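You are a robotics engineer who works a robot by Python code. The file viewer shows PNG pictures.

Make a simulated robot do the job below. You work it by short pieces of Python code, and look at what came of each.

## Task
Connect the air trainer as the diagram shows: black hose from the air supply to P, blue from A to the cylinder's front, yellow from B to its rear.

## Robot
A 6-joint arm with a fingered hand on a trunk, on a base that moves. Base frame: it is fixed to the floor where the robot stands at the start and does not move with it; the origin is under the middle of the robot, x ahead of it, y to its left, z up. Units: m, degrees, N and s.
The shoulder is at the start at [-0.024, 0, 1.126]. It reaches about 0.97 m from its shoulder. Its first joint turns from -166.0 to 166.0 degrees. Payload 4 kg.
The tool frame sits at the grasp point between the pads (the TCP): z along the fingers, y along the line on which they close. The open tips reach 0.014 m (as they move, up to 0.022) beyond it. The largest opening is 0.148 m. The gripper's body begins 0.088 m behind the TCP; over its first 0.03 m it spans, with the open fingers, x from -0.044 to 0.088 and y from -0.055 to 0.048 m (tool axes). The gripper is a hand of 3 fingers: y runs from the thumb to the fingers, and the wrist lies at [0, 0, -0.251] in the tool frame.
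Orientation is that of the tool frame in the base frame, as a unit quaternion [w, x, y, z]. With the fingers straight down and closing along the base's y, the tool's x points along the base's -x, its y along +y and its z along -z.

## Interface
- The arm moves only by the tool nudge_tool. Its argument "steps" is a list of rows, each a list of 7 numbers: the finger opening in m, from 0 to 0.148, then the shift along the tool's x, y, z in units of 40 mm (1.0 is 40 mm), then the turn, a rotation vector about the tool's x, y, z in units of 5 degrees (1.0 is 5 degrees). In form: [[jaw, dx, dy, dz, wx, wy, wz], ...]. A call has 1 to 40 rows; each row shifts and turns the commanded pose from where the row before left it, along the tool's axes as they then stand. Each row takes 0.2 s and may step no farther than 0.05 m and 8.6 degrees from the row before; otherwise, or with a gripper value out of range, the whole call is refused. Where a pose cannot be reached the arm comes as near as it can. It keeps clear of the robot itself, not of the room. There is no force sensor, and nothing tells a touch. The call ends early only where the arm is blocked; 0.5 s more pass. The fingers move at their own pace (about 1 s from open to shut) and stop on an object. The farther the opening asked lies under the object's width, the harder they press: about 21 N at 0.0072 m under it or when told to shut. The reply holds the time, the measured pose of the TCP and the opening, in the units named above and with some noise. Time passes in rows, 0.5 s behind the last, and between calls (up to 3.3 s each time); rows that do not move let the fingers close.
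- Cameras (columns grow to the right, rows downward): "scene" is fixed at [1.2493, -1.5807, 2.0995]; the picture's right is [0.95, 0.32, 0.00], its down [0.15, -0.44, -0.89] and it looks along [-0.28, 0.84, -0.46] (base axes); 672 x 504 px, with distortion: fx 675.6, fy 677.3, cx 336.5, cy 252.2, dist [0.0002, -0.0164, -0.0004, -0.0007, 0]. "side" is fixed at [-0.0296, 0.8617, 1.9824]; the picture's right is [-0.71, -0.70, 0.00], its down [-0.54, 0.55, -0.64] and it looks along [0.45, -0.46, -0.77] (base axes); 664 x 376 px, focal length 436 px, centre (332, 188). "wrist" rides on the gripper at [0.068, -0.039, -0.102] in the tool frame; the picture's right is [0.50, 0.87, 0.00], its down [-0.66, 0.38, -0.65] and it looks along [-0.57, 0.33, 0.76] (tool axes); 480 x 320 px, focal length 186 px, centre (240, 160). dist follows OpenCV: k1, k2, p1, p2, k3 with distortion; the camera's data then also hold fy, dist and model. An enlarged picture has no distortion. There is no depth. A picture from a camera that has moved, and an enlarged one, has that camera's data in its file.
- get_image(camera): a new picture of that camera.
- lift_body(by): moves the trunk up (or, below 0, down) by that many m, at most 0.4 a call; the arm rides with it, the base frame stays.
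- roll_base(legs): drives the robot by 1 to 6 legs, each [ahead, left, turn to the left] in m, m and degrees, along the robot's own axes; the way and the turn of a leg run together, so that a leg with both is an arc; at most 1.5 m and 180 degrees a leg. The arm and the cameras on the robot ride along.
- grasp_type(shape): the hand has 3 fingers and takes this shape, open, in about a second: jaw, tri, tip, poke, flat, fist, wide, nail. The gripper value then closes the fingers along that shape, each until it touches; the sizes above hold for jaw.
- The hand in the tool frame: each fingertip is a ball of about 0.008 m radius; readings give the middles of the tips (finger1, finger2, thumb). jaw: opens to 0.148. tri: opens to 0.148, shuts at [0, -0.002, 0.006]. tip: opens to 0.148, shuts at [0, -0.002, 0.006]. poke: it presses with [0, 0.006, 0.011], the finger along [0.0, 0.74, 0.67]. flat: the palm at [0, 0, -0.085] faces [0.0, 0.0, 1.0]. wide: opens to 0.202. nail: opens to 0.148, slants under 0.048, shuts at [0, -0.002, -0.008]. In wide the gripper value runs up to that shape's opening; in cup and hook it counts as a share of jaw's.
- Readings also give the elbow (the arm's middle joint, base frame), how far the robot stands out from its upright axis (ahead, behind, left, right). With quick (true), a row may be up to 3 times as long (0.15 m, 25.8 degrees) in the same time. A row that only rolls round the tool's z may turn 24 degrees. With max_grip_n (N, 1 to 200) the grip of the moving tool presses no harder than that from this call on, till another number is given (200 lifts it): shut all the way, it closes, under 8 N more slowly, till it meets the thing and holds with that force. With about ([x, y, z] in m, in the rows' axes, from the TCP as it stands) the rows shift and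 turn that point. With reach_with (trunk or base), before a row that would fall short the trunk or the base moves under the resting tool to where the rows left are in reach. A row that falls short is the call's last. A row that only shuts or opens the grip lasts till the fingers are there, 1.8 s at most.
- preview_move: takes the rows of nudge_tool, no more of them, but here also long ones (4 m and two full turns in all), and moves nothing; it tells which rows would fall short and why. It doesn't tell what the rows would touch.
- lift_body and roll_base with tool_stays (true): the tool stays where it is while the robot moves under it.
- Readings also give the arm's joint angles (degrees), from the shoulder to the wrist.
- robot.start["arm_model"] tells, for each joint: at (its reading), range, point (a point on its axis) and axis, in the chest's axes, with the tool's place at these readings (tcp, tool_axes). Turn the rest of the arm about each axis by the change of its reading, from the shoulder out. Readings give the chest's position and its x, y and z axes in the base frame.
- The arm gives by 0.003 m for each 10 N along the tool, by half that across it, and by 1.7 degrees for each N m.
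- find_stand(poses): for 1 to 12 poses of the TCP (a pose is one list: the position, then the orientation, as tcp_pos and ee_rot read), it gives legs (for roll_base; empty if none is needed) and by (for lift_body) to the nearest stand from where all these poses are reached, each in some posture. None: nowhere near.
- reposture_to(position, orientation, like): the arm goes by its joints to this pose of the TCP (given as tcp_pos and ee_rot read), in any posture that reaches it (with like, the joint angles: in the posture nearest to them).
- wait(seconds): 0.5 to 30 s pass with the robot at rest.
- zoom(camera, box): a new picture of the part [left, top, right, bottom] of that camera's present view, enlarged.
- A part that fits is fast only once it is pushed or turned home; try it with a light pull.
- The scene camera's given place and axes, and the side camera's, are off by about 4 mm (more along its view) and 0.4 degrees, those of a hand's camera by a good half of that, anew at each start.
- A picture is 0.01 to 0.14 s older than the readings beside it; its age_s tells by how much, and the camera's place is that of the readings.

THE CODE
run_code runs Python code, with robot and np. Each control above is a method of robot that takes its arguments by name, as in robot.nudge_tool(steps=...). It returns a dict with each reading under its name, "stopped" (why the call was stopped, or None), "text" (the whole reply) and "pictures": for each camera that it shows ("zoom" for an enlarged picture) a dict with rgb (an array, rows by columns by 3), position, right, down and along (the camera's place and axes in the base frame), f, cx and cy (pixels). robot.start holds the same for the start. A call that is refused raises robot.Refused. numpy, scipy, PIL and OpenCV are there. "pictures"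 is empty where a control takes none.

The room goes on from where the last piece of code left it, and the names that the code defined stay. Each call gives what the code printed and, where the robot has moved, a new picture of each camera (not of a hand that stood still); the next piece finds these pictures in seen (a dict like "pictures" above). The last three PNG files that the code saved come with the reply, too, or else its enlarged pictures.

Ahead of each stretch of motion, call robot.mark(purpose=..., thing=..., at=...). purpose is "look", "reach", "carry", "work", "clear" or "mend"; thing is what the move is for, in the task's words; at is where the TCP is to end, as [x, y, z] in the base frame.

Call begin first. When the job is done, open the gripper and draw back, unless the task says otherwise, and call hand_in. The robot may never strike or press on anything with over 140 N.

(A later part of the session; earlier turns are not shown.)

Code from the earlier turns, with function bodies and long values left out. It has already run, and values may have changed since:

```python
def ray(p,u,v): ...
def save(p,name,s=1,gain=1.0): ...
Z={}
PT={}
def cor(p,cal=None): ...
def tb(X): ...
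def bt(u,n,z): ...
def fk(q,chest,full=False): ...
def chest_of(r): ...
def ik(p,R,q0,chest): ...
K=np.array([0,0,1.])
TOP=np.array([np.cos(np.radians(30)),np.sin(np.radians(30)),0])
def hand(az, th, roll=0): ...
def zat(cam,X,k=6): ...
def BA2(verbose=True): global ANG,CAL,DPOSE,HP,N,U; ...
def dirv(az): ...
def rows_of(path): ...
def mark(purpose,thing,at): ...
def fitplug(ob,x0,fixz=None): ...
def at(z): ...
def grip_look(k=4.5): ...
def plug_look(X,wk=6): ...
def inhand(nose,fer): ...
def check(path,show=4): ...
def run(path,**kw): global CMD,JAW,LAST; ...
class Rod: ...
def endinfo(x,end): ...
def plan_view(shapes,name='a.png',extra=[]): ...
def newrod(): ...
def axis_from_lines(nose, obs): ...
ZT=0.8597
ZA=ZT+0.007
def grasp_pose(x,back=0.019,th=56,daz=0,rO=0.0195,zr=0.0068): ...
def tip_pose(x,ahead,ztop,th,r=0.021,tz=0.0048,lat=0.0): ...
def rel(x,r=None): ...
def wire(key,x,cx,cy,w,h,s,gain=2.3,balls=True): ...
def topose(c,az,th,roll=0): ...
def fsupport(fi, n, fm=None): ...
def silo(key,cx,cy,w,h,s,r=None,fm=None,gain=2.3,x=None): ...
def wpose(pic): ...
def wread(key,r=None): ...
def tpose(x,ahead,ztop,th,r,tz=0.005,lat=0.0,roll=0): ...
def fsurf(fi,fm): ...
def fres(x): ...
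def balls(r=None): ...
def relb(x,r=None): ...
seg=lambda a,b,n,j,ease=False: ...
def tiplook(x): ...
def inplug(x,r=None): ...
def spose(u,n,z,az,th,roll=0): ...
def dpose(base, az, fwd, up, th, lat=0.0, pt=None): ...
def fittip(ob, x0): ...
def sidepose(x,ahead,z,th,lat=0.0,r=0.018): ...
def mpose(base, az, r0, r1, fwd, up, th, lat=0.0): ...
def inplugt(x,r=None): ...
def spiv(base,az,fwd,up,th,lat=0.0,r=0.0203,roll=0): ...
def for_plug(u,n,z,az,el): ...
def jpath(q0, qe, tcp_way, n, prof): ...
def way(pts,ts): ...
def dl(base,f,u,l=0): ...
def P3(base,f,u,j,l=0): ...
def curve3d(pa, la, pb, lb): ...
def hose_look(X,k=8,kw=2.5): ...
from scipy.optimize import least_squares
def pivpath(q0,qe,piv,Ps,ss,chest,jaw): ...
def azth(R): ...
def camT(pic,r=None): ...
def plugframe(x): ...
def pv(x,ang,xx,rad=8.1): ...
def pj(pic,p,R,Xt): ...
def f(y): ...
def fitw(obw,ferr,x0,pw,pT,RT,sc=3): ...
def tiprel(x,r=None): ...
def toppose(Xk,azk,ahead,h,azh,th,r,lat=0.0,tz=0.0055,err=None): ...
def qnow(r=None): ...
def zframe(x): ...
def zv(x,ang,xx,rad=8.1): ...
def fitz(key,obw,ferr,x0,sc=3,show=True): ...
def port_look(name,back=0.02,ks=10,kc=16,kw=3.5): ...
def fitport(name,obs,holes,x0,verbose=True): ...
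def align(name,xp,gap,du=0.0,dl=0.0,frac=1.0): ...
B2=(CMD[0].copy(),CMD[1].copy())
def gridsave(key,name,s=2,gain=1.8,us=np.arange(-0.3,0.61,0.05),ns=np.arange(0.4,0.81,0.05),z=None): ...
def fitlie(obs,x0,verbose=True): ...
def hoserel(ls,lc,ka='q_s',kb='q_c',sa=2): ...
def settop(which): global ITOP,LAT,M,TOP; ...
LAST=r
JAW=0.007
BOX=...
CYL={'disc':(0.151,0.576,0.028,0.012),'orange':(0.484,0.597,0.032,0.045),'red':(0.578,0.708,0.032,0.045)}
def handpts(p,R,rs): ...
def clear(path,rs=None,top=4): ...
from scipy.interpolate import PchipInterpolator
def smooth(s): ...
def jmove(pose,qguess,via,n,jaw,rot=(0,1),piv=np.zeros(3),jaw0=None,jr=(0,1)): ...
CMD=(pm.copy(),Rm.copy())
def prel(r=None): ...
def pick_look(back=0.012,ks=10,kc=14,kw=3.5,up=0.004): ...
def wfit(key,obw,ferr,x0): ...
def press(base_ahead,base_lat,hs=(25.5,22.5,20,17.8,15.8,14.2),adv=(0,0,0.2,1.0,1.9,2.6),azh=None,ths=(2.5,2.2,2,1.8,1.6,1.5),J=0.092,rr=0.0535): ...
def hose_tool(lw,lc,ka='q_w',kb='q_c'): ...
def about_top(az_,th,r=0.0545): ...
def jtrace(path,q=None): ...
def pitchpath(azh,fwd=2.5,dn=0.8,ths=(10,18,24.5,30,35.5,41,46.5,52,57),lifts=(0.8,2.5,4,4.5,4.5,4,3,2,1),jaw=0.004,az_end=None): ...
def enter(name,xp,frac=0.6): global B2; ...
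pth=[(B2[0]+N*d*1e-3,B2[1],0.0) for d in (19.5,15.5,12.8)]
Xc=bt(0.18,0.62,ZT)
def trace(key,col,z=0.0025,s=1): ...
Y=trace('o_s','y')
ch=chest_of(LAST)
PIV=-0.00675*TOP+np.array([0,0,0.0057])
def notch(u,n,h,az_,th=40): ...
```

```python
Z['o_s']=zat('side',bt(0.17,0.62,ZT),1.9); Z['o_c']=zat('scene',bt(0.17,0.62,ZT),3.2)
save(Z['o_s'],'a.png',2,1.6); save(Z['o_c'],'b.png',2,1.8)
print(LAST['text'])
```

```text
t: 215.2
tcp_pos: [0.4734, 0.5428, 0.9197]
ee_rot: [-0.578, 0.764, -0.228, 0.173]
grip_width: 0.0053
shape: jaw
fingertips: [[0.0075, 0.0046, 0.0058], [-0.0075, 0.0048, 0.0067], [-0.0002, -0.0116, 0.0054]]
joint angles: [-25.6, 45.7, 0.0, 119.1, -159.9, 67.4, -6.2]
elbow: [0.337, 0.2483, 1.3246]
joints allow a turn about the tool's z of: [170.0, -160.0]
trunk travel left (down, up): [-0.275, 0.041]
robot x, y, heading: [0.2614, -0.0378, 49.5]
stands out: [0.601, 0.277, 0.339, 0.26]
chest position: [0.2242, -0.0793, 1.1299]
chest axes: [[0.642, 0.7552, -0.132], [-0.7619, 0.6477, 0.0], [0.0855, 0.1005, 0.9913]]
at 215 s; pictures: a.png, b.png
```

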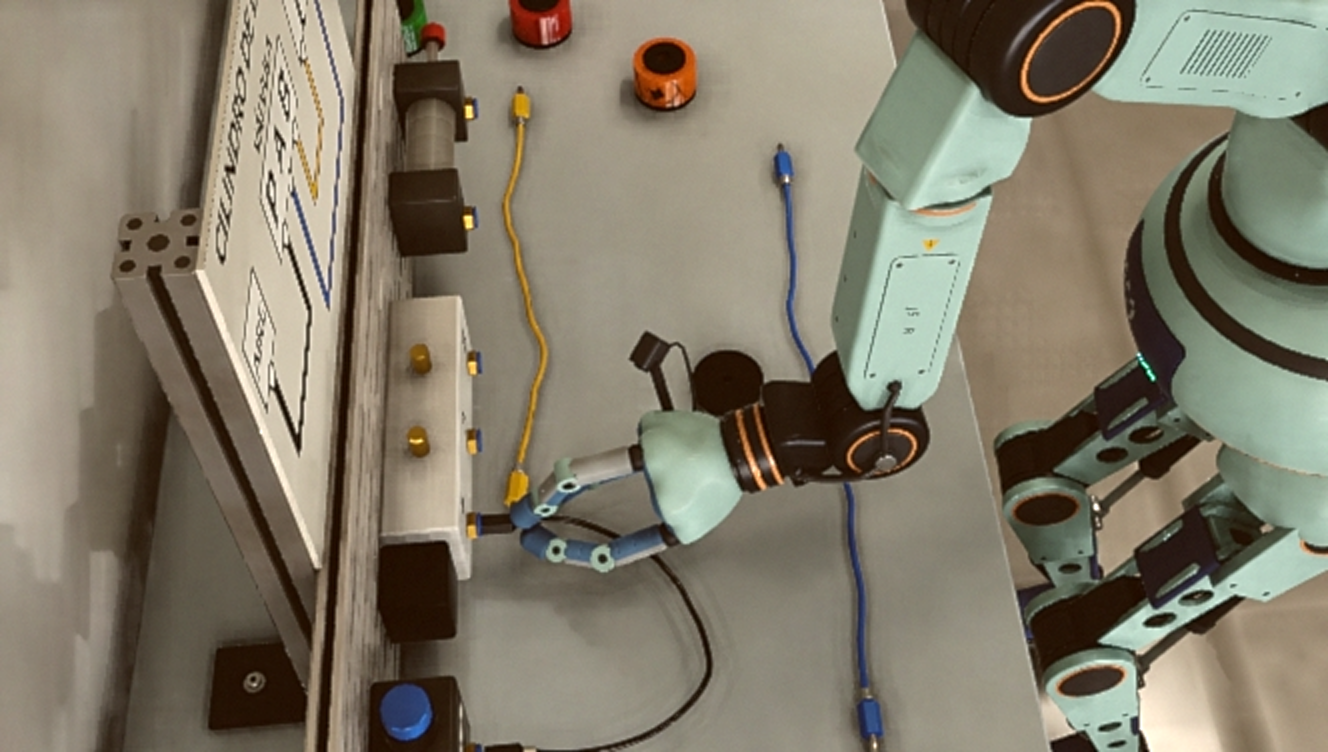

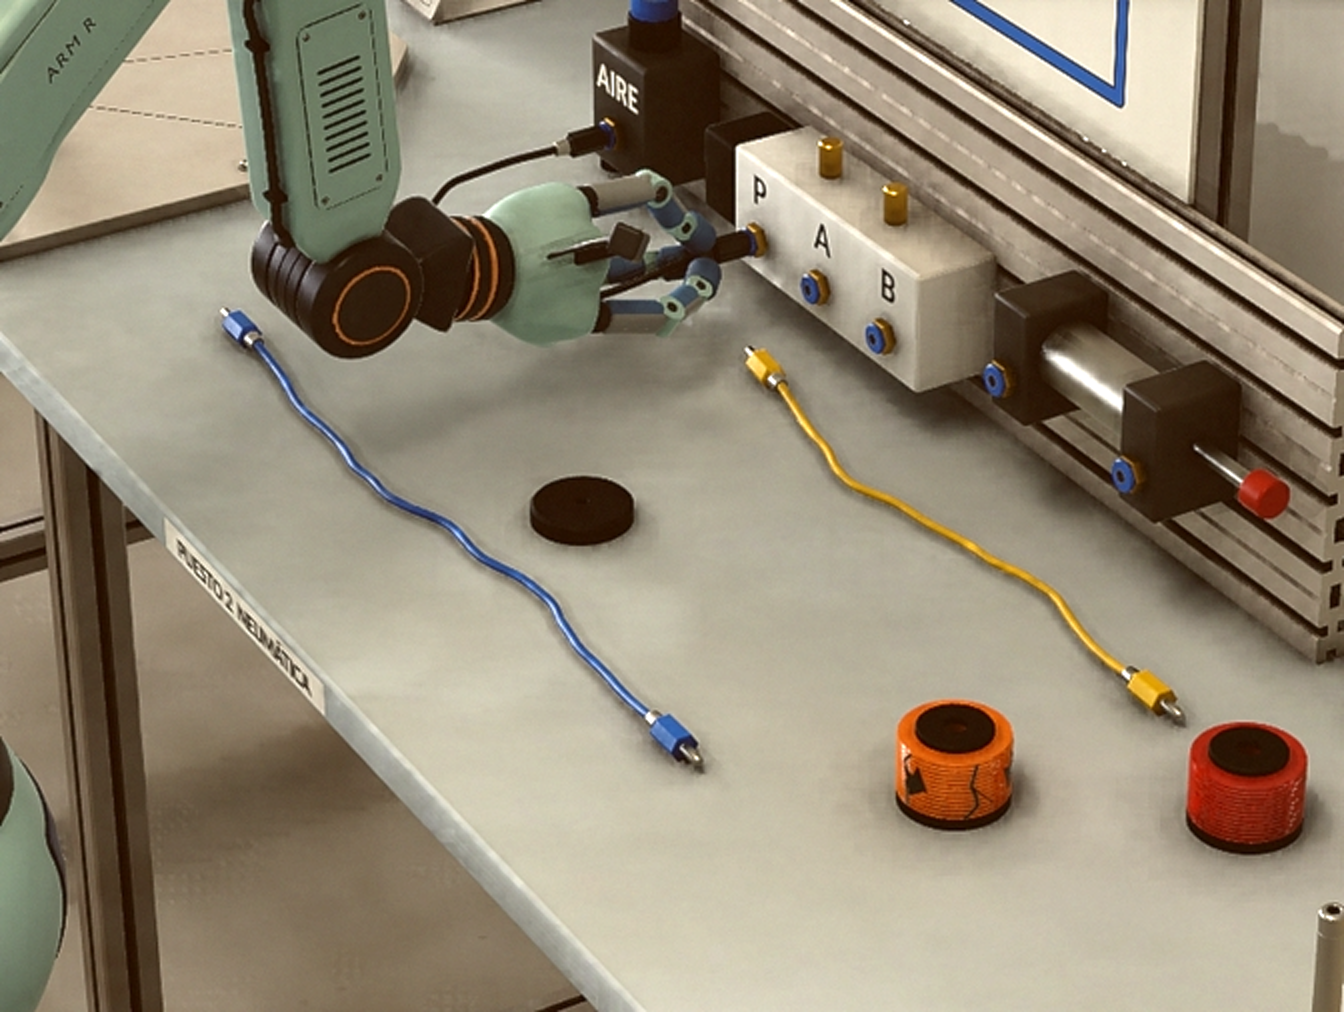

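```python
print(BOX,CYL)
for u_,n_ in ((0.097,0.7355),(0.13,0.731),(0.16,0.725)):
  for az_ in (135,150,160,170):
    for th in (30,40,50):
        p,R=notch(u_,n_,9.5,az_,th); print(u_,az_,th,end=' '); clear([(p,R,0.024)],top=3)
Z['o_s']=zat('side',bt(-0.03,0.66,ZT+0.03),4); Z['o_c']=zat('scene',bt(-0.03,0.66,ZT+0.03),7)
save(Z['o_s'],'a.png',2,1.8); save(Z['o_c'],'b.png',2,2.0)
```

```text
{'valve': (-0.012, 0.185, 0.771, 0.83, 0.03, 0.109), 'sol': (-0.065, -0.012, 0.778, 0.83, 0.02, 0.1), 'air': (-0.187, -0.119, 0.771, 0.83, 0.0, 0.118), 'knob': (-0.172, -0.137, 0.785, 0.82, 0.11, 0.15), 'rail': (-0.25, 0.52, 0.822, 0.87, 0, 0.181), 'diag': (-0.06, 0.42, 0.84, 0.87, 0.17, 0.5), 'cyl': (0.26, 0.413, 0.771, 0.83, 0.06, 0.134), 'rod': (0.413, 0.492, 0.783, 0.81, 0.075, 0.115), 'sil': (0.075, 0.168, 0.787, 0.805, 0.1, 0.132), 'board': (-0.7, -0.297, 0.4, 0.66, 0, 0.028), 'cAIR': (np.float64(-0.16651750797092127), np.float64(-0.14251750797092125), 0.761, 0.772, np.float64(0.047799184754038895), np.float64(0.07179918475403889)), 'cP': (np.float64(0.003990875115612375), np.float64(0.027990875115612376), 0.761, 0.772, np.float64(0.04781191407825526), np.float64(0.07181191407825525)), 'cA': (np.float64(0.07422225071260233), np.float64(0.09822225071260232), 0.761, 0.772, np.float64(0.04779772708482889), np.float64(0.07179772708482889)), 'cB': (np.float64(0.14452886404289234), np.float64(0.16852886404289236), 0.761, 0.772, np.float64(0.047806507495698716), np.float64(0.07180650749569871)), 'cREAR': (np.float64(0.2646017155636435), np.float64(0.2886017155636435), 0.761, 0.772, np.float64(0.07767724463654492), np.float64(0.10167724463654491)), 'cFRONT': (np.float64(0.3847617098594661), np.float64(0.40876170985946614), 0.761, 0.772, np.float64(0.07766879892498359), np.float64(0.10166879892498358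))} {'disc': (0.151, 0.576, 0.028, 0.012), 'orange': (0.484, 0.597, 0.032, 0.045), 'red': (0.578, 0.708, 0.032, 0.045)}
0.097 135 30 clear mm: [('cA', -5, 0, 'fing'), ('table', -1, 0, 'fing'), ('valve', 4, 0, 'fing')]
0.097 135 40 clear mm: [('table', -1, 0, 'fing'), ('cA', -1, 0, 'fing'), ('valve', 9, 0, 'fing')]
0.097 135 50 clear mm: [('table', -2, 0, 'fing'), ('cA', 4, 0, 'fing'), ('valve', 14, 0, 'fing')]
0.097 150 30 clear mm: [('table', -1, 0, 'fing'), ('cB', 0, 0, 'fing'), ('cA', 1, 0, 'fing')]
0.097 150 40 clear mm: [('table', -1, 0, 'fing'), ('cA', 4, 0, 'fing'), ('cB', 6, 0, 'fing')]
0.097 150 50 clear mm: [('table', -2, 0, 'fing'), ('cA', 8, 0, 'fing'), ('valve', 12, 0, 'fing')]
0.097 160 30 clear mm: [('cB', -8, 0, 'fing'), ('valve', -2, 0, 'fing'), ('table', -1, 0, 'fing')]
0.097 160 40 clear mm: [('cB', -4, 0, 'fing'), ('table', -1, 0, 'fing'), ('valve', -1, 0, 'fing')]
0.097 160 50 clear mm: [('table', -2, 0, 'fing'), ('valve', 2, 0, 'fing'), ('cB', 3, 0, 'fing')]
0.097 170 30 clear mm: [('valve', -10, 0, 'fing'), ('cB', -10, 0, 'fing'), ('table', -1, 0, 'fing')]
0.097 170 40 clear mm: [('valve', -10, 0, 'fing'), ('cB', -10, 0, 'fing'), ('table', -1, 0, 'fing')]
0.097 170 50 clear mm: [('cB', -7, 0, 'fing'), ('valve', -7, 0, 'fing'), ('table', -2, 0, 'fing')]
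0.13 135 30 clear mm: [('table', -1, 0, 'fing'), ('cA', 4, 0, 'fing'), ('valve', 9, 0, 'fing')]
0.13 135 40 clear mm: [('table', -1, 0, 'fing'), ('cA', 10, 0, 'fing'), ('valve', 14, 0, 'fing')]
0.13 135 50 clear mm: [('table', -2, 0, 'fing'), ('cA', 18, 0, 'fing'), ('valve', 19, 0, 'fing')]
0.13 150 30 clear mm: [('table', -1, 0, 'fing'), ('cA', 6, 0, 'fing'), ('cB', 12, 0, 'fing')]
0.13 150 40 clear mm: [('table', -1, 0, 'fing'), ('cA', 12, 0, 'fing'), ('valve', 14, 0, 'fing')]
0.13 150 50 clear mm: [('table', -2, 0, 'fing'), ('valve', 17, 0, 'fing'), ('cA', 18, 0, 'fing')]
0.13 160 30 clear mm: [('table', -1, 0, 'fing'), ('valve', 2, 0, 'fing'), ('cB', 6, 0, 'fing')]
0.13 160 40 clear mm: [('table', -1, 0, 'fing'), ('valve', 4, 0, 'fing'), ('cB', 14, 0, 'fing')]
0.13 160 50 clear mm: [('table', -2, 0, 'fing'), ('valve', 7, 0, 'fing'), ('cA', 20, 0, 'fing')]
0.13 170 30 clear mm: [('valve', -6, 0, 'fing'), ('table', -1, 0, 'fing'), ('cB', 0, 0, 'fing')]
0.13 170 40 clear mm: [('valve', -5, 0, 'fing'), ('table', -1, 0, 'fing'), ('cB', 9, 0, 'fing')]
0.13 170 50 clear mm: [('valve', -2, 0, 'fing'), ('table', -2, 0, 'fing'), ('cB', 17, 0, 'fing')]
0.16 135 30 clear mm: [('table', -1, 0, 'fing'), ('cB', 6, 0, 'fing'), ('valve', 15, 0, 'fing')]
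0.16 135 40 clear mm: [('table', -1, 0, 'fing'), ('cB', 10, 0, 'fing'), ('valve', 20, 0, 'fing')]
0.16 135 50 clear mm: [('table', -2, 0, 'fing'), ('cB', 15, 0, 'fing'), ('valve', 25, 0, 'fing')]
0.16 150 30 clear mm: [('table', -1, 0, 'fing'), ('cB', 14, 0, 'fing'), ('valve', 21, 0, 'fing')]
0.16 150 40 clear mm: [('table', -1, 0, 'fing'), ('cB', 15, 0, 'fing'), ('valve', 23, 0, 'fing')]
0.16 150 50 clear mm: [('table', -2, 0, 'fing'), ('cB', 18, 0, 'fing'), ('valve', 25, 0, 'fing')]
0.16 160 30 clear mm: [('table', -1, 0, 'fing'), ('valve', 14, 0, 'body'), ('cB', 19, 0, 'fing')]
0.16 160 40 clear mm: [('table', -1, 0, 'fing'), ('valve', 17, 0, 'fing'), ('cB', 19, 0, 'fing')]
0.16 160 50 clear mm: [('table', -2, 0, 'fing'), ('cREAR', 20, 0, 'body'), ('valve', 20, 0, 'fing')]
0.16 170 30 clear mm: [('table', -1, 0, 'fing'), ('valve', 7, 0, 'body'), ('cREAR', 22, 0, 'body')]
0.16 170 40 clear mm: [('table', -1, 0, 'fing'), ('valve', 10, 0, 'fing'), ('cREAR', 11, 0, 'body')]
0.16 170 50 clear mm: [('table', -2, 0, 'fing'), ('cREAR', 6, 0, 'body'), ('cyl', 13, 0, 'body')]
at 215 s; pictures: a.png, b.png
```

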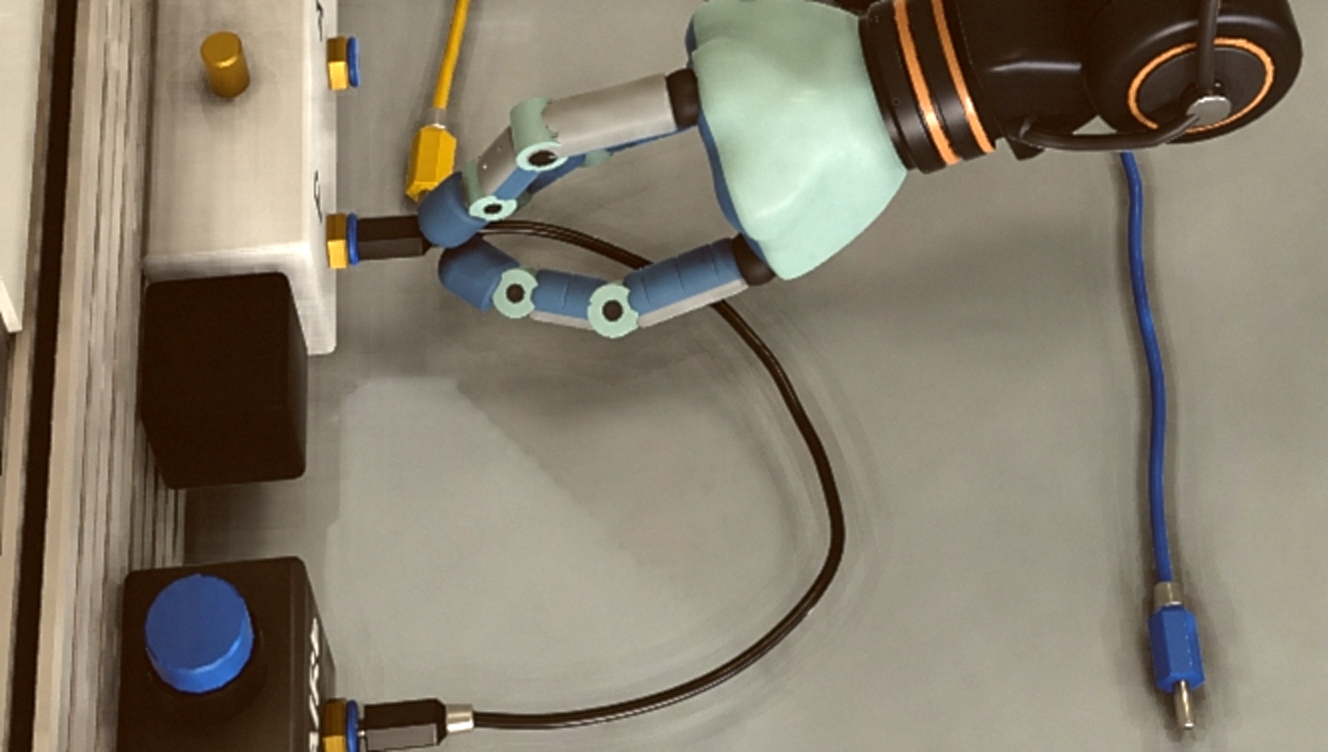

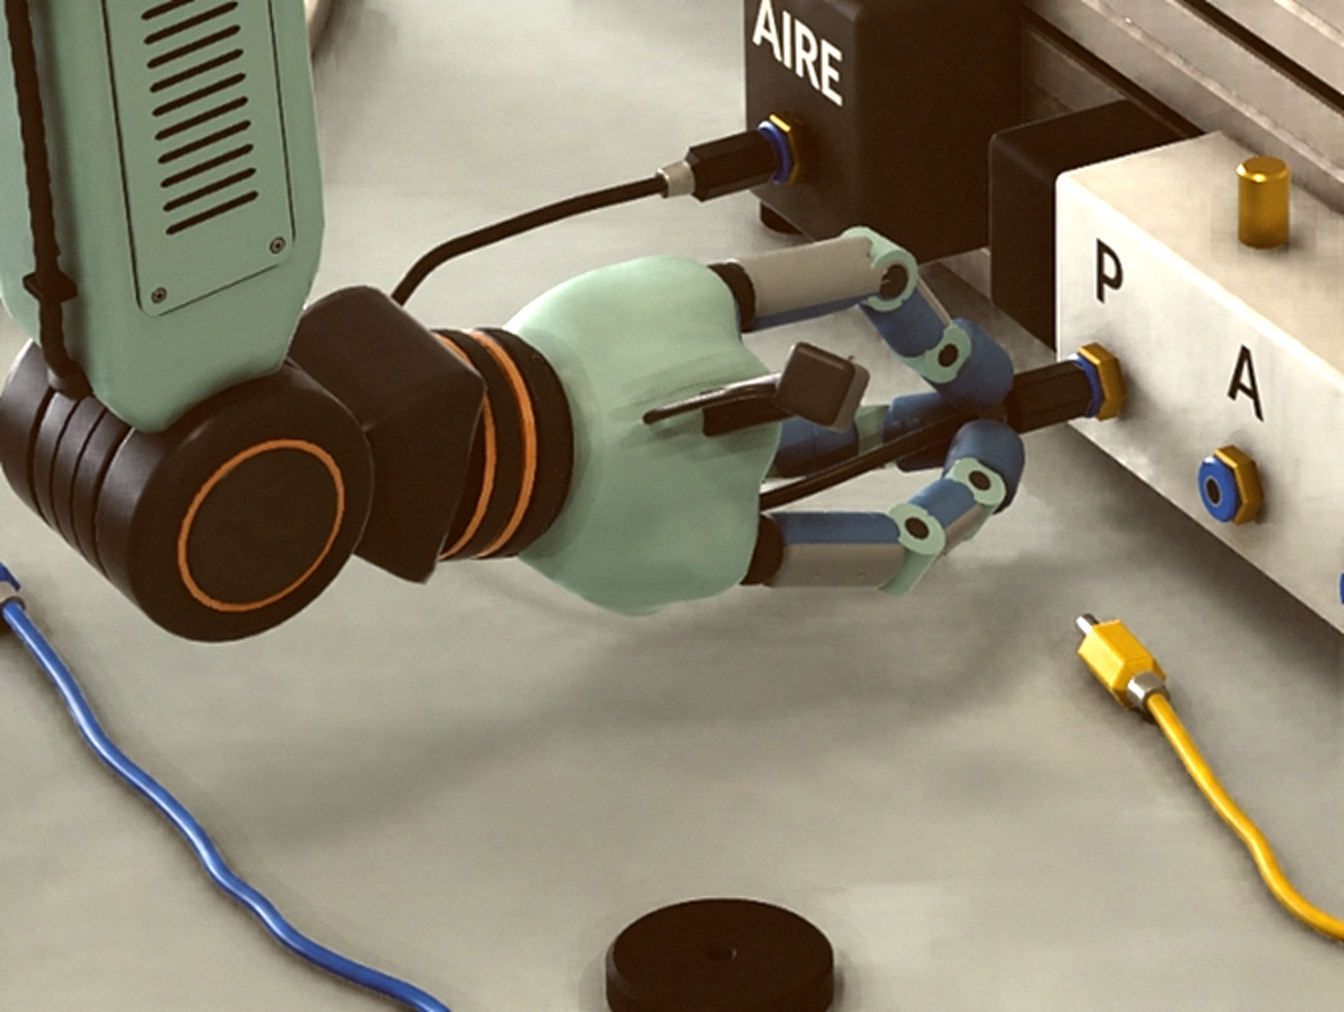

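```python
X=bt(0.10,0.735,ZA)
Z['q_s']=zat('side',X,10); Z['q_c']=zat('scene',X,14)
save(Z['q_s'],'a.png',2,2.0); save(Z['q_c'],'b.png',2,2.0)
```

```text
at 215 s; pictures: a.png, b.png
```

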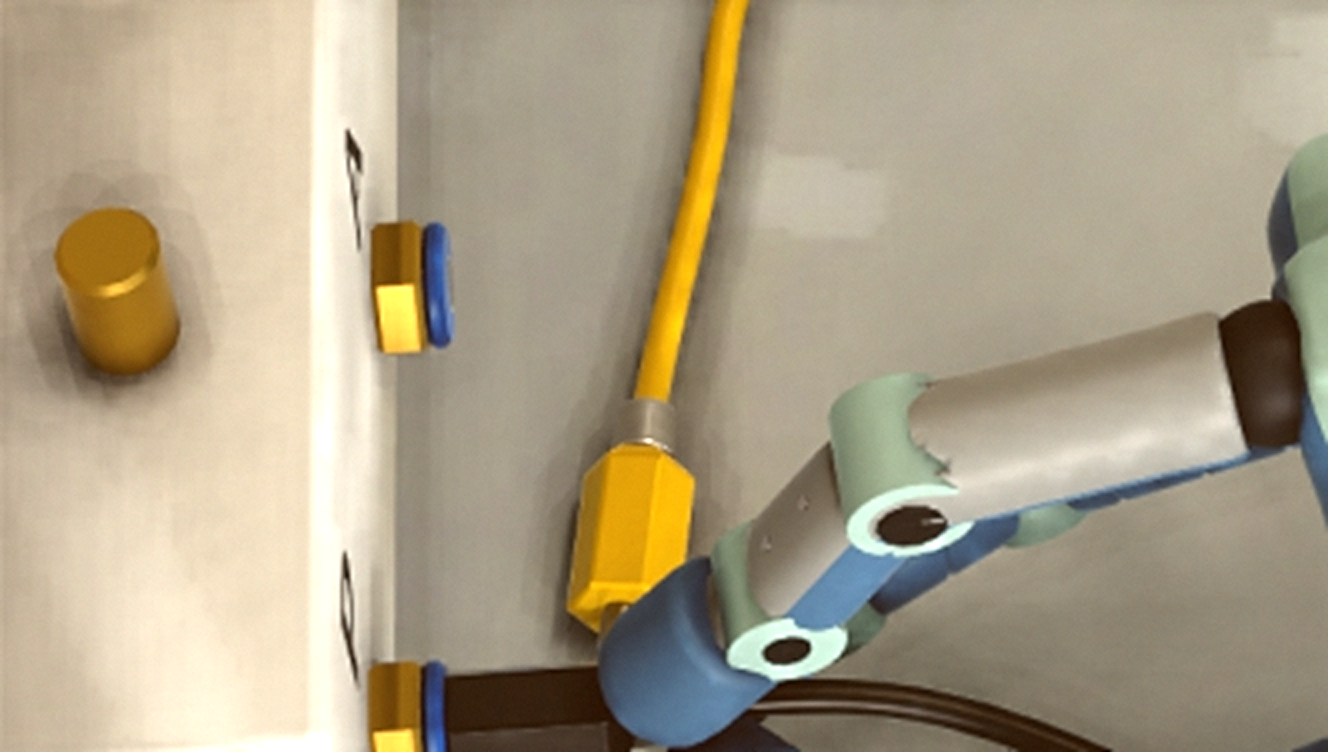

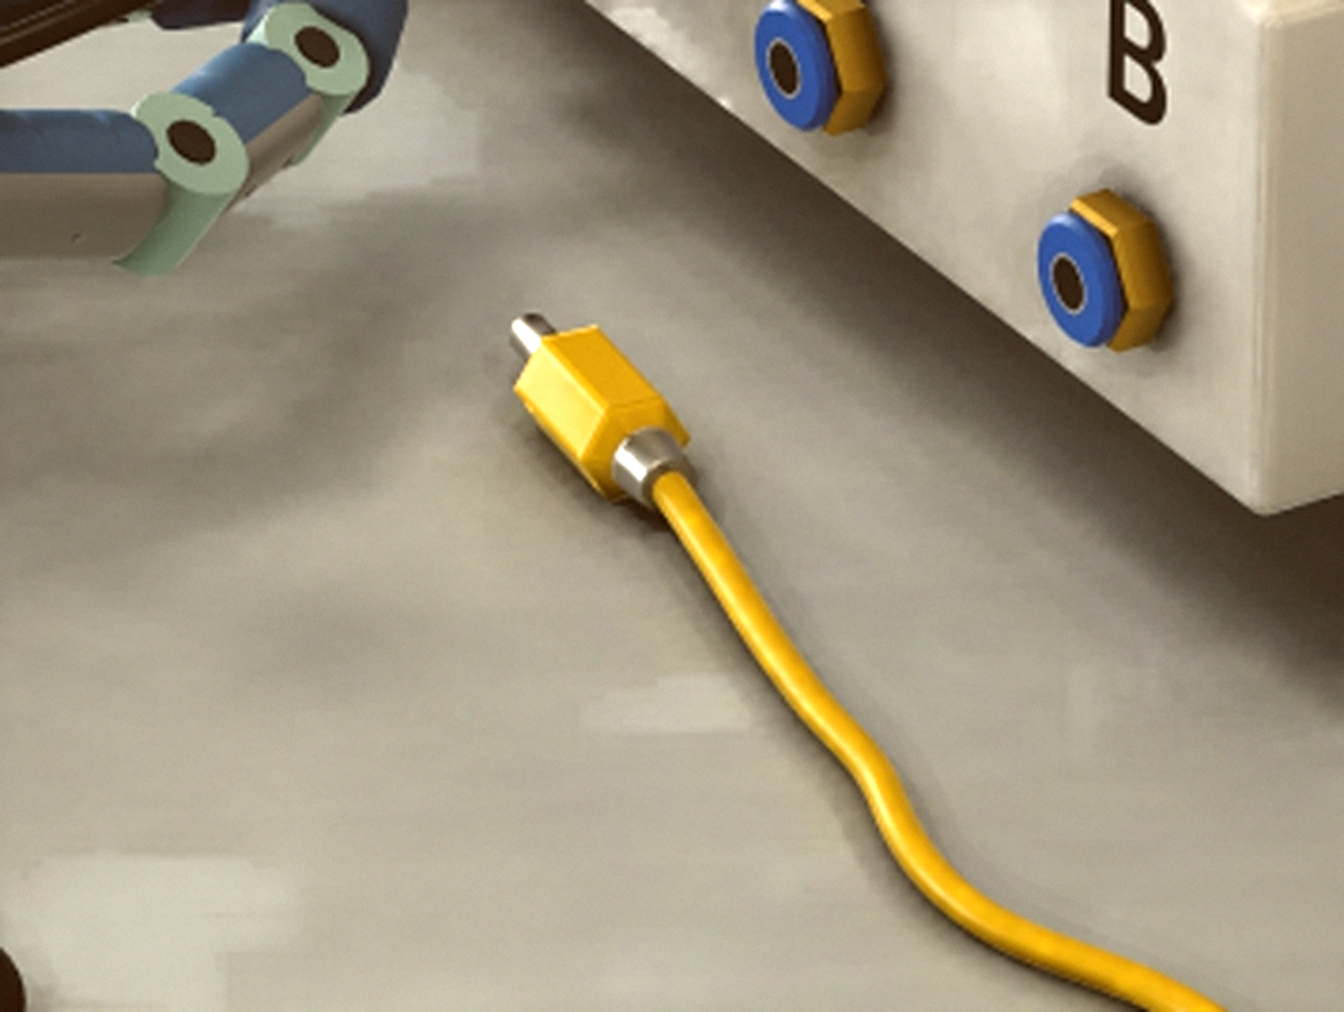

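```python
x=fitlie({'q_s':[(0,622,612),(-22,638,478),(-33,652,410)],'q_c':[(15,528,328),(-22,640,450),(-33,668,480)]},[0.064,0.7335,180])
Xk=bt(x[0],x[1],ZA); azk=x[2]
hoserel([(660,360),(680,280),(702,190),(720,90),(730,10)],[(668,480),(720,570),(790,680),(865,770),(905,850),(970,915),(1100,970)])
def wpath(knots,pts,ts,n,jaws,piv=np.zeros(3)):
    """wrist joints through knots and the tool point through pts at shares ts; start from CMD"""
    qc=ik(CMD[0],CMD[1],qnow(),ch)[0]
    Wk=np.array([qc[4:]]+[np.array(k,float) for k in knots]); Pk=np.array([tb(CMD[0]+CMD[1]@piv)]+[tb(p) for p in pts]); T=np.r_[0,ts]
    def zs(T,Y):
        d=PchipInterpolator(T,Y).derivative()(T); d[0]=d[0]*0.4; d[-1]=d[-1]*0.2
        from scipy.interpolate import CubicHermiteSpline
        return CubicHermiteSpline(T,Y,d)
    fw,fp=zs(T,Wk),zs(T,Pk); q=qc.copy(); out=[]; Q=[qc]
    for t in np.arange(1,n+1)/n:
        q=q.copy(); q[4:]=fw(t); P=bt(*fp(t))
        def f(x):
            qq=q.copy(); qq[[0,1,3]]=x; p,R=fk(qq,ch)[:2]; return (p+R@piv-P)*1e3
        q[[0,1,3]]=least_squares(f,q[[0,1,3]]).x; p,R=fk(q,ch)[:2]
        out.append((p,R,float(np.interp(t,T,[JAW]+list(jaws))))); Q.append(q)
    Q=np.array(Q); rw=np.array(rows_of(out))
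    print('end q',np.round(Q[-1],1),'max step',np.round(np.abs(np.diff(Q,axis=0)).max(0),1),'row mm/deg',np.round(np.linalg.norm(rw[:,1:4],axis=1)*40).tolist(),np.round(np.linalg.norm(rw[:,4:],axis=1)*5).tolist())
    return out
for a in [(0.101,0.7355,9,148,48),(0.10,0.69,12,165,46),(0.07,0.62,12,195,44),(-0.012,0.56,9,201,42)]:
    p,R=notch(*a); print(a,np.round(ik(p,R,np.array([-25,45,0,100,70,45,-67.]),ch)[0],1)); clear([(p,R,0.02)])
print(np.round(ik(*toppose(bt(-0.143,0.497,ZA),180,7,30,180,2.5,0.0535,err=np.zeros(3)),np.array([-25,45,0,100,0,45,-67.]),ch)[0],1))
```

```text
plug [  0.0621   0.7423 171.8492  -0.3552] rms 3.34
0.02 [-40.6   1.2   8.2]
0.02 [-55.9   2.    5.7]
0.01 [-72.3   3.1   4.6]
0.02 [-91.    3.4   2.9]
0.01 [-106.7    2.8    0.9]
(0.101, 0.7355, 9, 148, 48) [  3.3  44.7   0.   97.6  87.4  41.3 -77.6]
clear mm: [('table', -2, 0, 'fing'), ('cA', 7, 0, 'fing'), ('cB', 14, 0, 'fing'), ('valve', 14, 0, 'fing')]
(0.1, 0.69, 12, 165, 46) [  4.8  44.3   0.   96.1  69.9  49.7 -76.6]
clear mm: [('table', 2, 0, 'fing'), ('disc', 30, 0, 'fing'), ('cB', 35, 0, 'fing'), ('valve', 41, 0, 'fing')]
(0.07, 0.62, 12, 195, 44) [  0.9  45.4   0.   91.7  49.3  61.8 -81.1]
clear mm: [('table', 2, 0, 'fing'), ('disc', 9, 0, 'fing'), ('cB', 75, 0, 'body'), ('cA', 79, 0, 'body')]
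(-0.012, 0.56, 9, 201, 42) [ -9.4  41.4   0.  101.   51.8  54.3 -82.4]
clear mm: [('table', -1, 0, 'fing'), ('disc', 58, 0, 'body'), ('cA', 128, 0, 'body'), ('valve', 128, 0, 'body')]
[-39.7  31.7   0.  106.2  -5.1  34.8  13. ]
at 215 s; pictures: none, as the robot has not moved
```

```python
print(tb(CMD[0]),tb(B2[0]))
C0=CMD; J0=JAW
pn=B2[0]+N*0.0153; Rn=CMD[1]
rel=[(pn,Rn,0.02),(pn,Rn,0.045),(pn-N*0.004+K*0.001,Rn,0.055),(pn-N*0.013+K*0.007,Rn,0.055)]
CMD=rel[-1][:2]; JAW=0.055
Pf=Xk-dirv(azk)*0.0375+dirv(azk+90)*0.001
hov=notch(tb(Pf)[0]+0.004,tb(Pf)[1]-0.006,24,149,48)
qh=ik(*hov,np.array([3,45,0,98,87,41,-77.]),ch)[0]; print(qh)
ph=wpath([(-152,56,-6),(-95,26,-22),(15,22,-55),(80,38,-74),qh[4:]],
         [bt(0.022,0.678,ZT+0.098),bt(0.045,0.655,ZT+0.125),bt(0.085,0.675,ZT+0.105),bt(0.105,0.712,ZT+0.055),hov[0]],
         [0.14,0.37,0.63,0.85,1.0],21,[0.055,0.04,0.03,0.022,0.022])
CMD=C0; JAW=J0
path=rel+ph
clear(path,top=6)
for p,R,j in path: print(np.round(tb(p)-[0,0,ZT],3),azth(R),np.round(tb(p-R[:,2]*0.251)-[0,0,ZT],3))
print(robot.preview_move(steps=rows_of(path))['text'])
```

```text
[0.0156 0.7178 0.92  ] [0.0156 0.705  0.92  ]
[  3.6936  42.6308   0.      98.6634  85.171   42.1923 -76.1784]
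end q [  3.7  42.6   0.   98.7  85.2  42.2 -76.2] max step [ 4.3  4.2  0.   3.6 22.3  7.7  6.8] row mm/deg [12.0, 17.0, 14.0, 11.0, 11.0, 10.0, 8.0, 6.0, 7.0, 9.0, 10.0, 10.0, 10.0, 11.0, 15.0, 16.0, 15.0, 12.0, 12.0, 10.0, 5.0] [2.0, 4.0, 4.0, 6.0, 9.0, 11.0, 12.0, 12.0, 14.0, 17.0, 19.0, 18.0, 16.0, 15.0, 16.0, 15.0, 12.0, 6.0, 3.0, 2.0, 1.0]
clear mm: [('cB', 9, 24, 'fing'), ('cA', 13, 24, 'fing'), ('table', 13, 24, 'fing'), ('valve', 15, 24, 'fing'), ('cP', 22, 0, 'fing'), ('sol', 42, 1, 'fing')]
[0.016 0.72  0.06 ] (np.float64(-58.2), np.float64(-60.4), np.float64(-56.5)) [0.043 0.48  0.129]
[0.016 0.72  0.06 ] (np.float64(-58.2), np.float64(-60.4), np.float64(-56.5)) [0.043 0.48  0.129]
[0.016 0.716 0.061] (np.float64(-58.2), np.float64(-60.4), np.float64(-56.5)) [0.043 0.476 0.13 ]
[0.016 0.707 0.067] (np.float64(-58.2), np.float64(-60.4), np.float64(-56.5)) [0.043 0.467 0.136]
[0.017 0.699 0.076] (np.float64(-56.3), np.float64(-57.7), np.float64(-55.0)) [0.043 0.461 0.153]
[0.019 0.687 0.088] (np.float64(-54.8), np.float64(-54.3), np.float64(-52.3)) [0.042 0.454 0.178]
[0.022 0.678 0.098] (np.float64(-54.6), np.float64(-51.4), np.float64(-49.0)) [0.04  0.449 0.201]
[0.026 0.671 0.106] (np.float64(-56.0), np.float64(-48.3), np.float64(-44.7)) [0.033 0.45  0.225]
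[0.03  0.665 0.114] (np.float64(-59.6), np.float64(-44.9), np.float64(-38.5)) [0.024 0.456 0.253]
[0.035 0.659 0.12 ] (np.float64(-65.4), np.float64(-42.2), np.float64(-30.4)) [0.02  0.467 0.28 ]
[0.041 0.656 0.124] (np.float64(-72.8), np.float64(-40.0), np.float64(-21.6)) [0.021 0.481 0.303]
[0.046 0.655 0.125] (np.float64(-81.4), np.float64(-38.0), np.float64(-14.0)) [0.022 0.495 0.317]
[0.053 0.656 0.124] (np.float64(-92.3), np.float64(-34.7), np.float64(-5.9)) [0.026 0.514 0.329]
[0.061 0.66  0.121] (np.float64(-105.7), np.float64(-29.1), np.float64(3.4)) [0.041 0.539 0.34 ]
[0.069 0.664 0.117] (np.float64(-121.3), np.float64(-20.7), np.float64(12.2)) [0.066 0.562 0.346]
[0.077 0.669 0.112] (np.float64(-138.1), np.float64(-10.3), np.float64(18.6)) [0.097 0.58  0.346]
[0.084 0.674 0.106] (np.float64(-154.4), np.float64(0.5), np.float64(21.8)) [0.126 0.591 0.339]
[0.089 0.68  0.099] (np.float64(-169.5), np.float64(11.0), np.float64(21.6)) [0.153 0.599 0.328]
[0.095 0.688 0.088] (np.float64(175.3), np.float64(22.5), np.float64(17.7)) [0.185 0.61  0.309]
[0.1   0.697 0.076] (np.float64(162.6), np.float64(32.7), np.float64(11.6)) [0.217 0.616 0.283]
[0.104 0.706 0.064] (np.float64(154.1), np.float64(40.1), np.float64(5.8)) [0.241 0.617 0.254]
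[0.105 0.713 0.054] (np.float64(150.7), np.float64(43.8), np.float64(2.8)) [0.252 0.62  0.235]
[0.104 0.72  0.045] (np.float64(149.7), np.float64(45.8), np.float64(1.4)) [0.258 0.626 0.22 ]
[0.104 0.727 0.037] (np.float64(149.1), np.float64(47.3), np.float64(0.4)) [0.261 0.631 0.207]
[0.103 0.73  0.033] (np.float64(149.0), np.float64(48.0), np.float64(0.0)) [0.263 0.634 0.201]
every row is in reach
fingertips at the last pose, as now bent (base frame): [[0.544, 0.505, 0.894], [0.553, 0.499, 0.885], [0.538, 0.492, 0.885]]
at 215 s; pictures: scene, wrist, side
```

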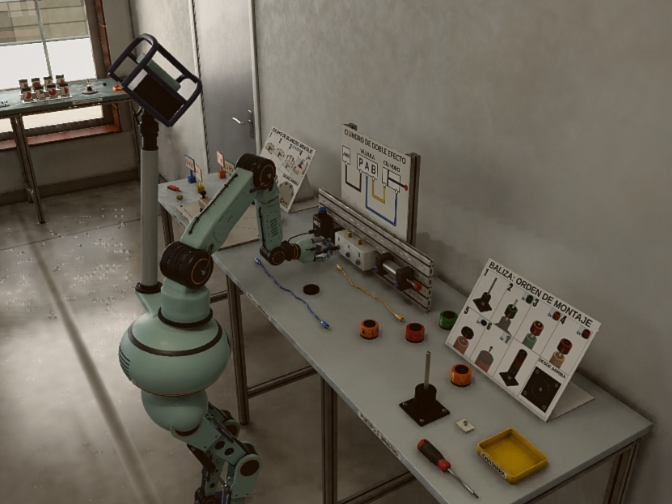

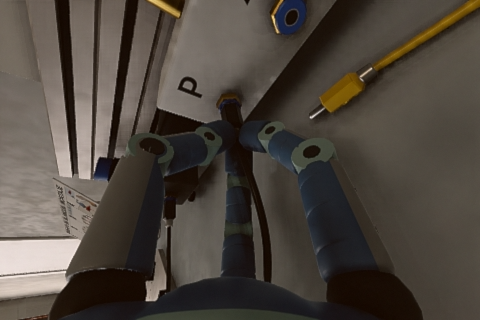

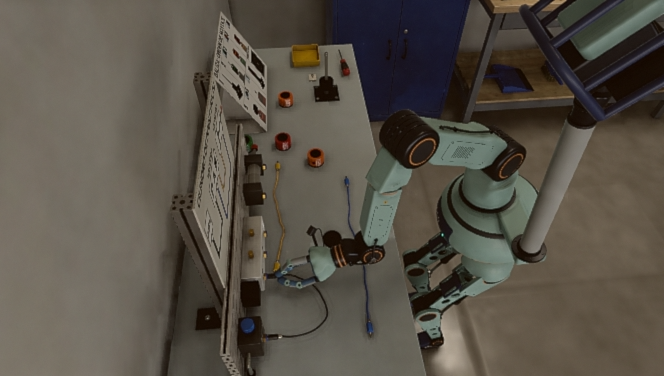

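```python
mark('clear','black hose',rel[-1][0])
r=run(rel)
print(r['grip_width'])
if not r['stopped'] and r['grip_width']>0.04:
    mark('reach','yellow hose',ph[-1][0])
    r=run(ph,quick=True,max_grip_n=2.5)
    ch=chest_of(r); prel(); pick_look(0.03,9,12,3)
```

```text
t 216.9 stopped None tcp [ 16.2125 708.272  926.1   ] err mm [ 0.6361  1.0063 -0.8614] err deg [-0.14  0.08  0.11]
 grip 0.0557 tips(top,lat,z) [[35.4, 0.9, 6.6], [-17.9, 30.9, 4.9], [-17.3, -29.7, 6.6]] q [-26.4, 44.3, 0.0, 121.4, -159.2, 68.2, -6.0]
0.0557
t 221.4 stopped None tcp [103.601  730.7039 891.4   ] err mm [ 0.7819  0.5966 -1.1303] err deg [ 0.05  0.01 -0.09]
 grip 0.0217 tips(top,lat,z) [[19.7, 0.5, 5.3], [-9.1, 16.5, 5.7], [-9.2, -17.1, 6.1]] q [3.7, 42.6, 0.0, 98.9, 85.7, 42.1, -76.7]
tips rel plug (ahead,left,height): top [np.float64(-27.2), np.float64(-1.6), np.float64(42.8)] others [[np.float64(-50.9), np.float64(-8.9), np.float64(21.1)], [np.float64(-37.6), np.float64(21.9), np.float64(20.8)]]
at 221 s; pictures: scene, wrist, side, a.png, b.png, c.png
```

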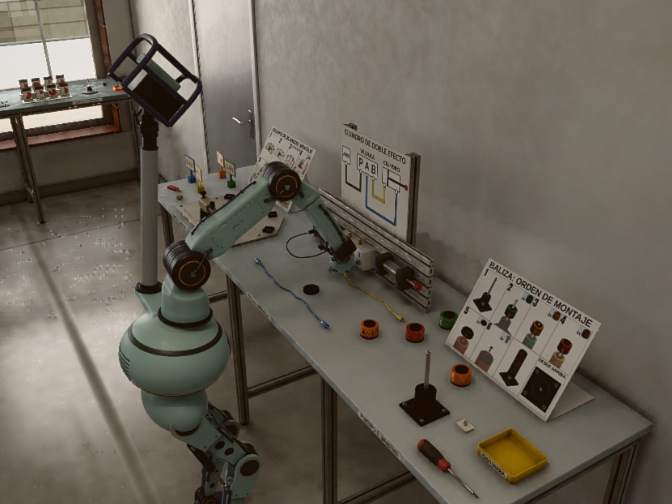

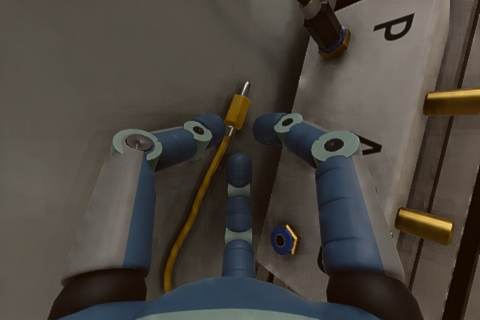

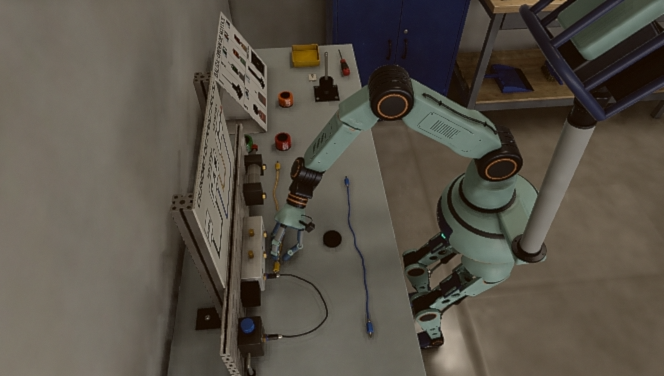

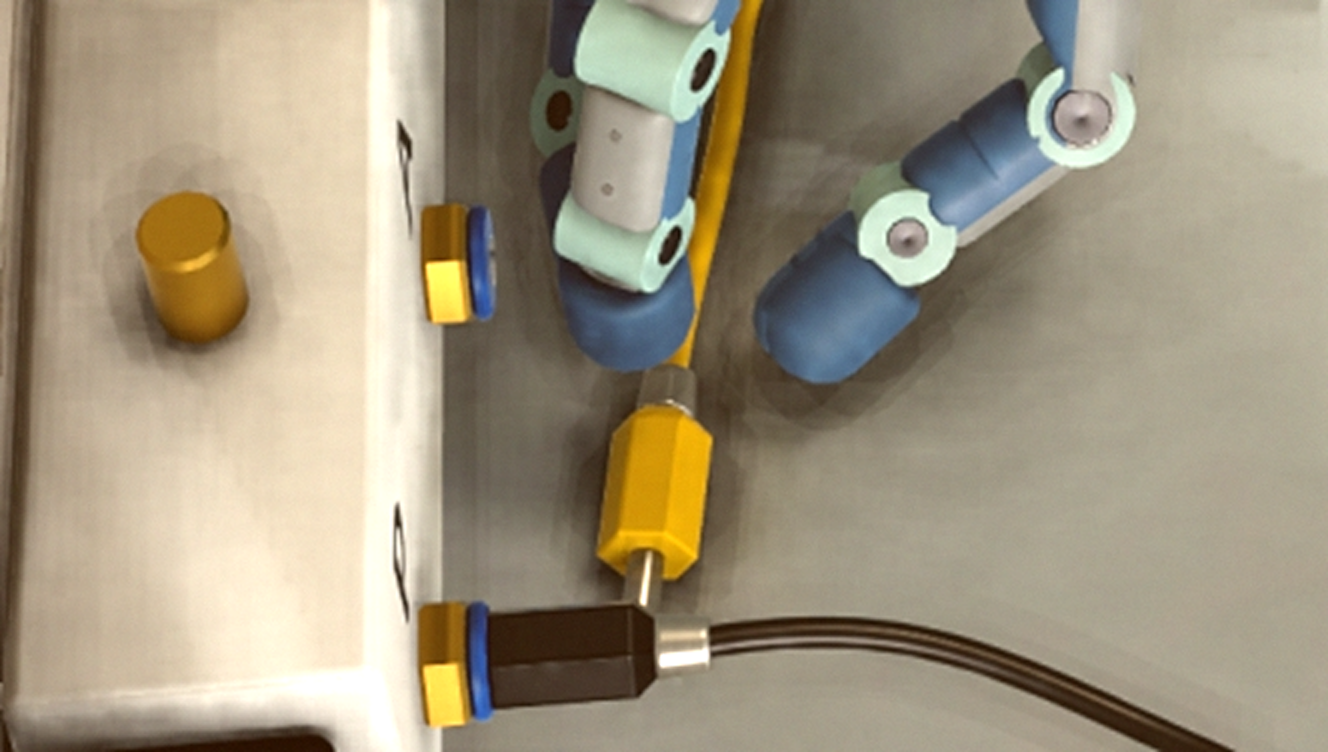

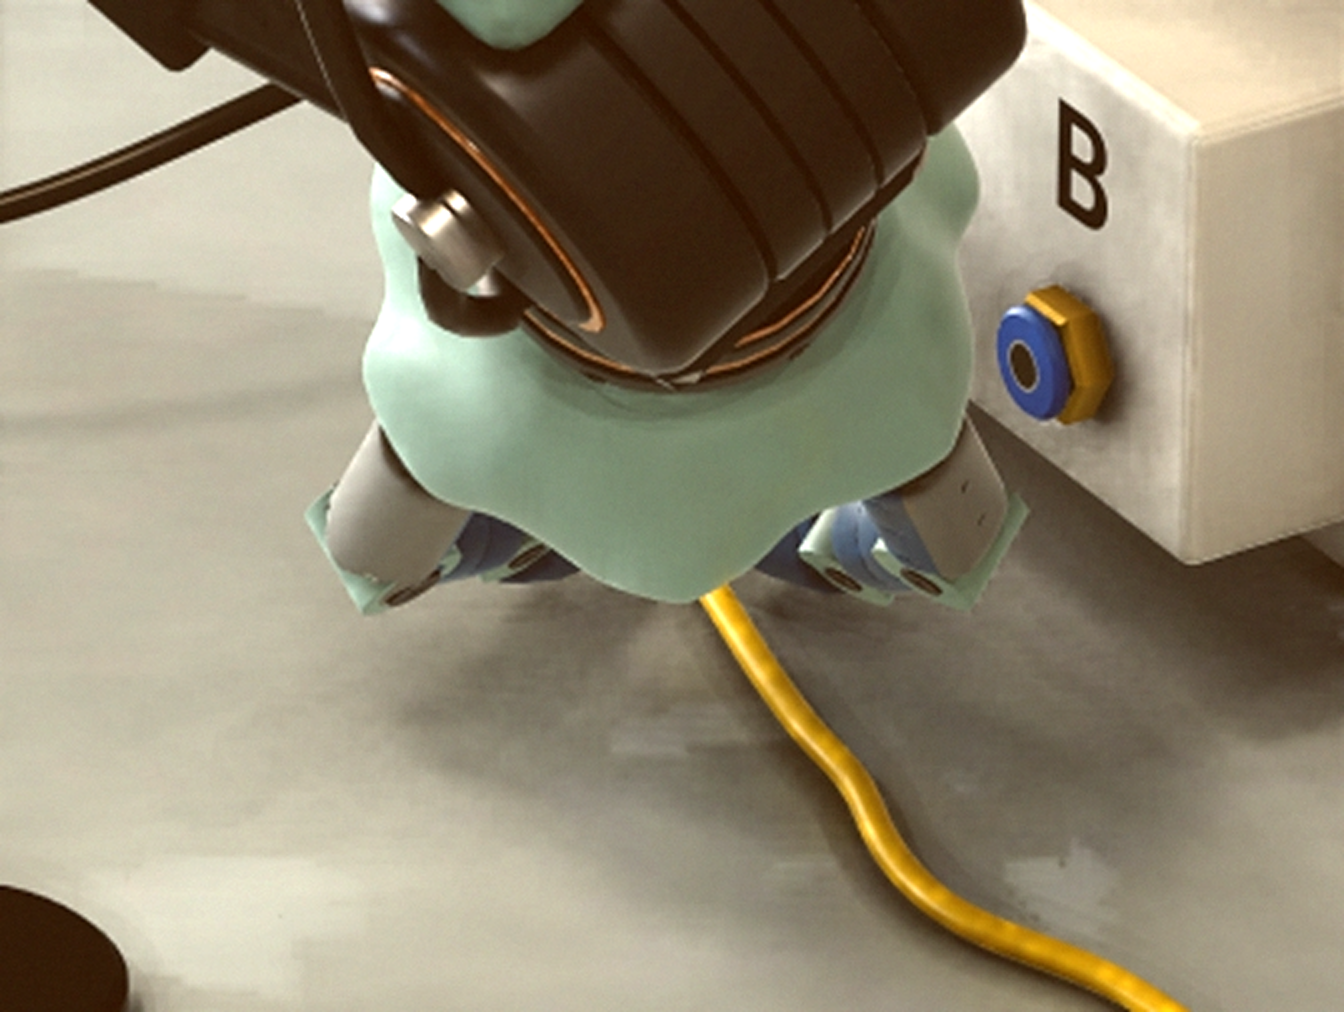

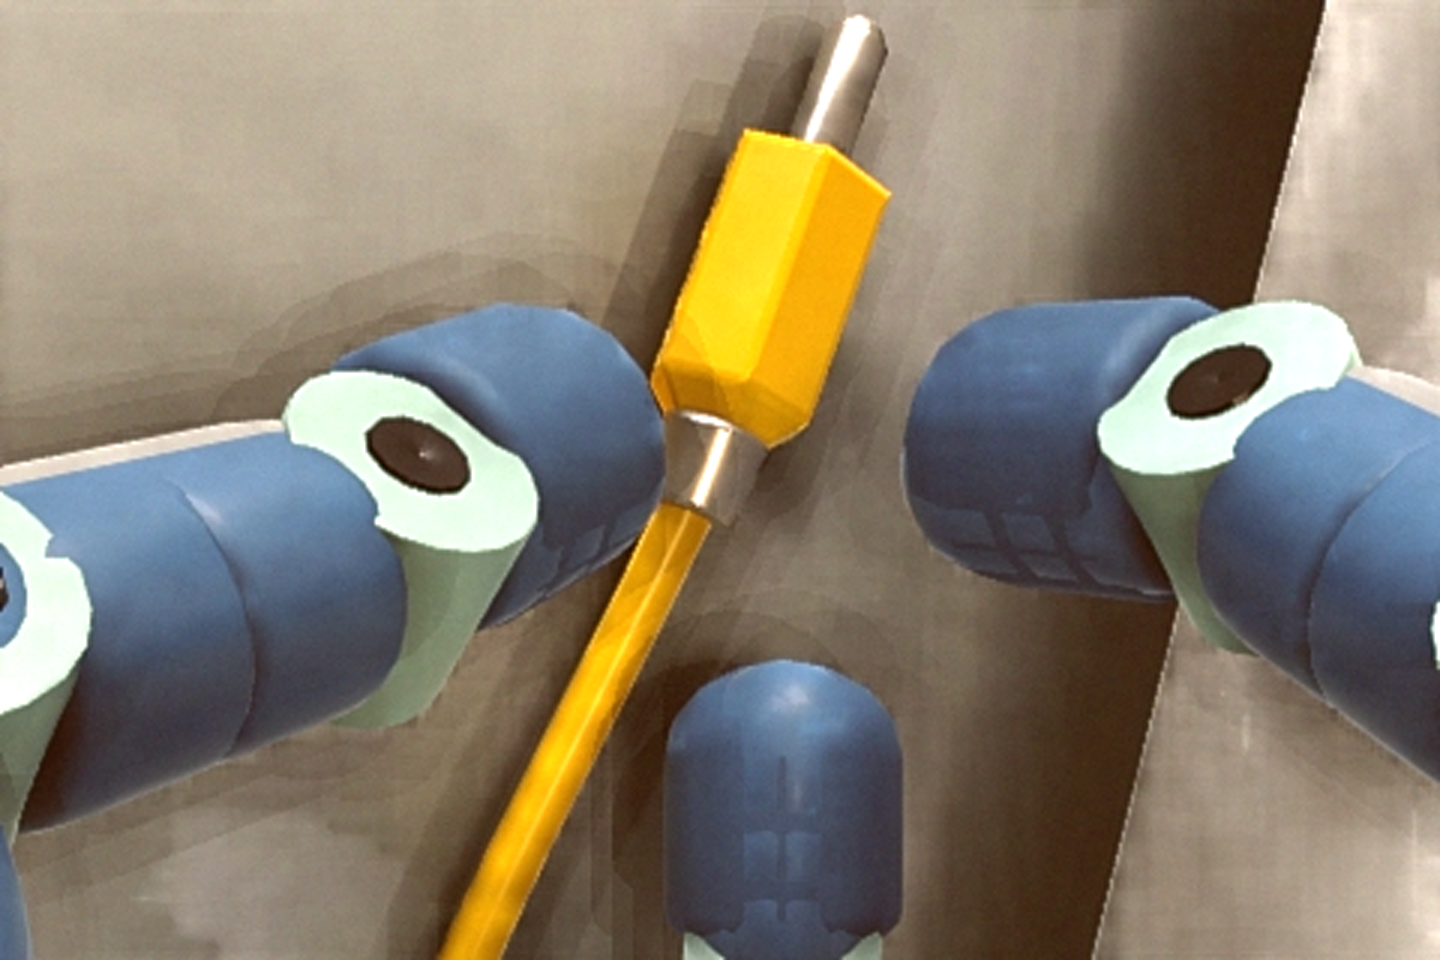

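```python
for sg in (1,-1):
    Xn,an,xx=wfit('q_w',[(sg*90,0,747,130),(sg*30,0,828,145),(-sg*30,0,890,195),(sg*90,-22,665,360),(sg*30,-22,757,372),(-sg*30,-22,815,405)],[(15,860,35),(-33,690,510)],[10,10,45,45,-15,0])
```

```text
[  8.7 -11.5  49.3  51.1 -22.7 -24.4] 3.4
hex front [0.0613 0.7428 0.8649] h 5.2 az 171.6 el -2.8 rel old [ 0.9 -0.4]
  tip rel plug [-29.9 -16.1  32.4]
  tip rel plug [-52.4 -13.4   8.6]
  tip rel plug [-39.2  14.6  21.6]
[  11.8  -17.8   29.7   -7.4  -42.4 -138.4] 8.46
hex front [0.0688 0.731  0.8803] h 20.6 az -153.0 el 37.4 rel old [-8.2 10.2]
  tip rel plug [ -4.2 -18.8  24.9]
  tip rel plug [-36.1 -11.   27.5]
  tip rel plug [-13.6  13.7  25. ]
at 221 s; pictures: none, as the robot has not moved
```

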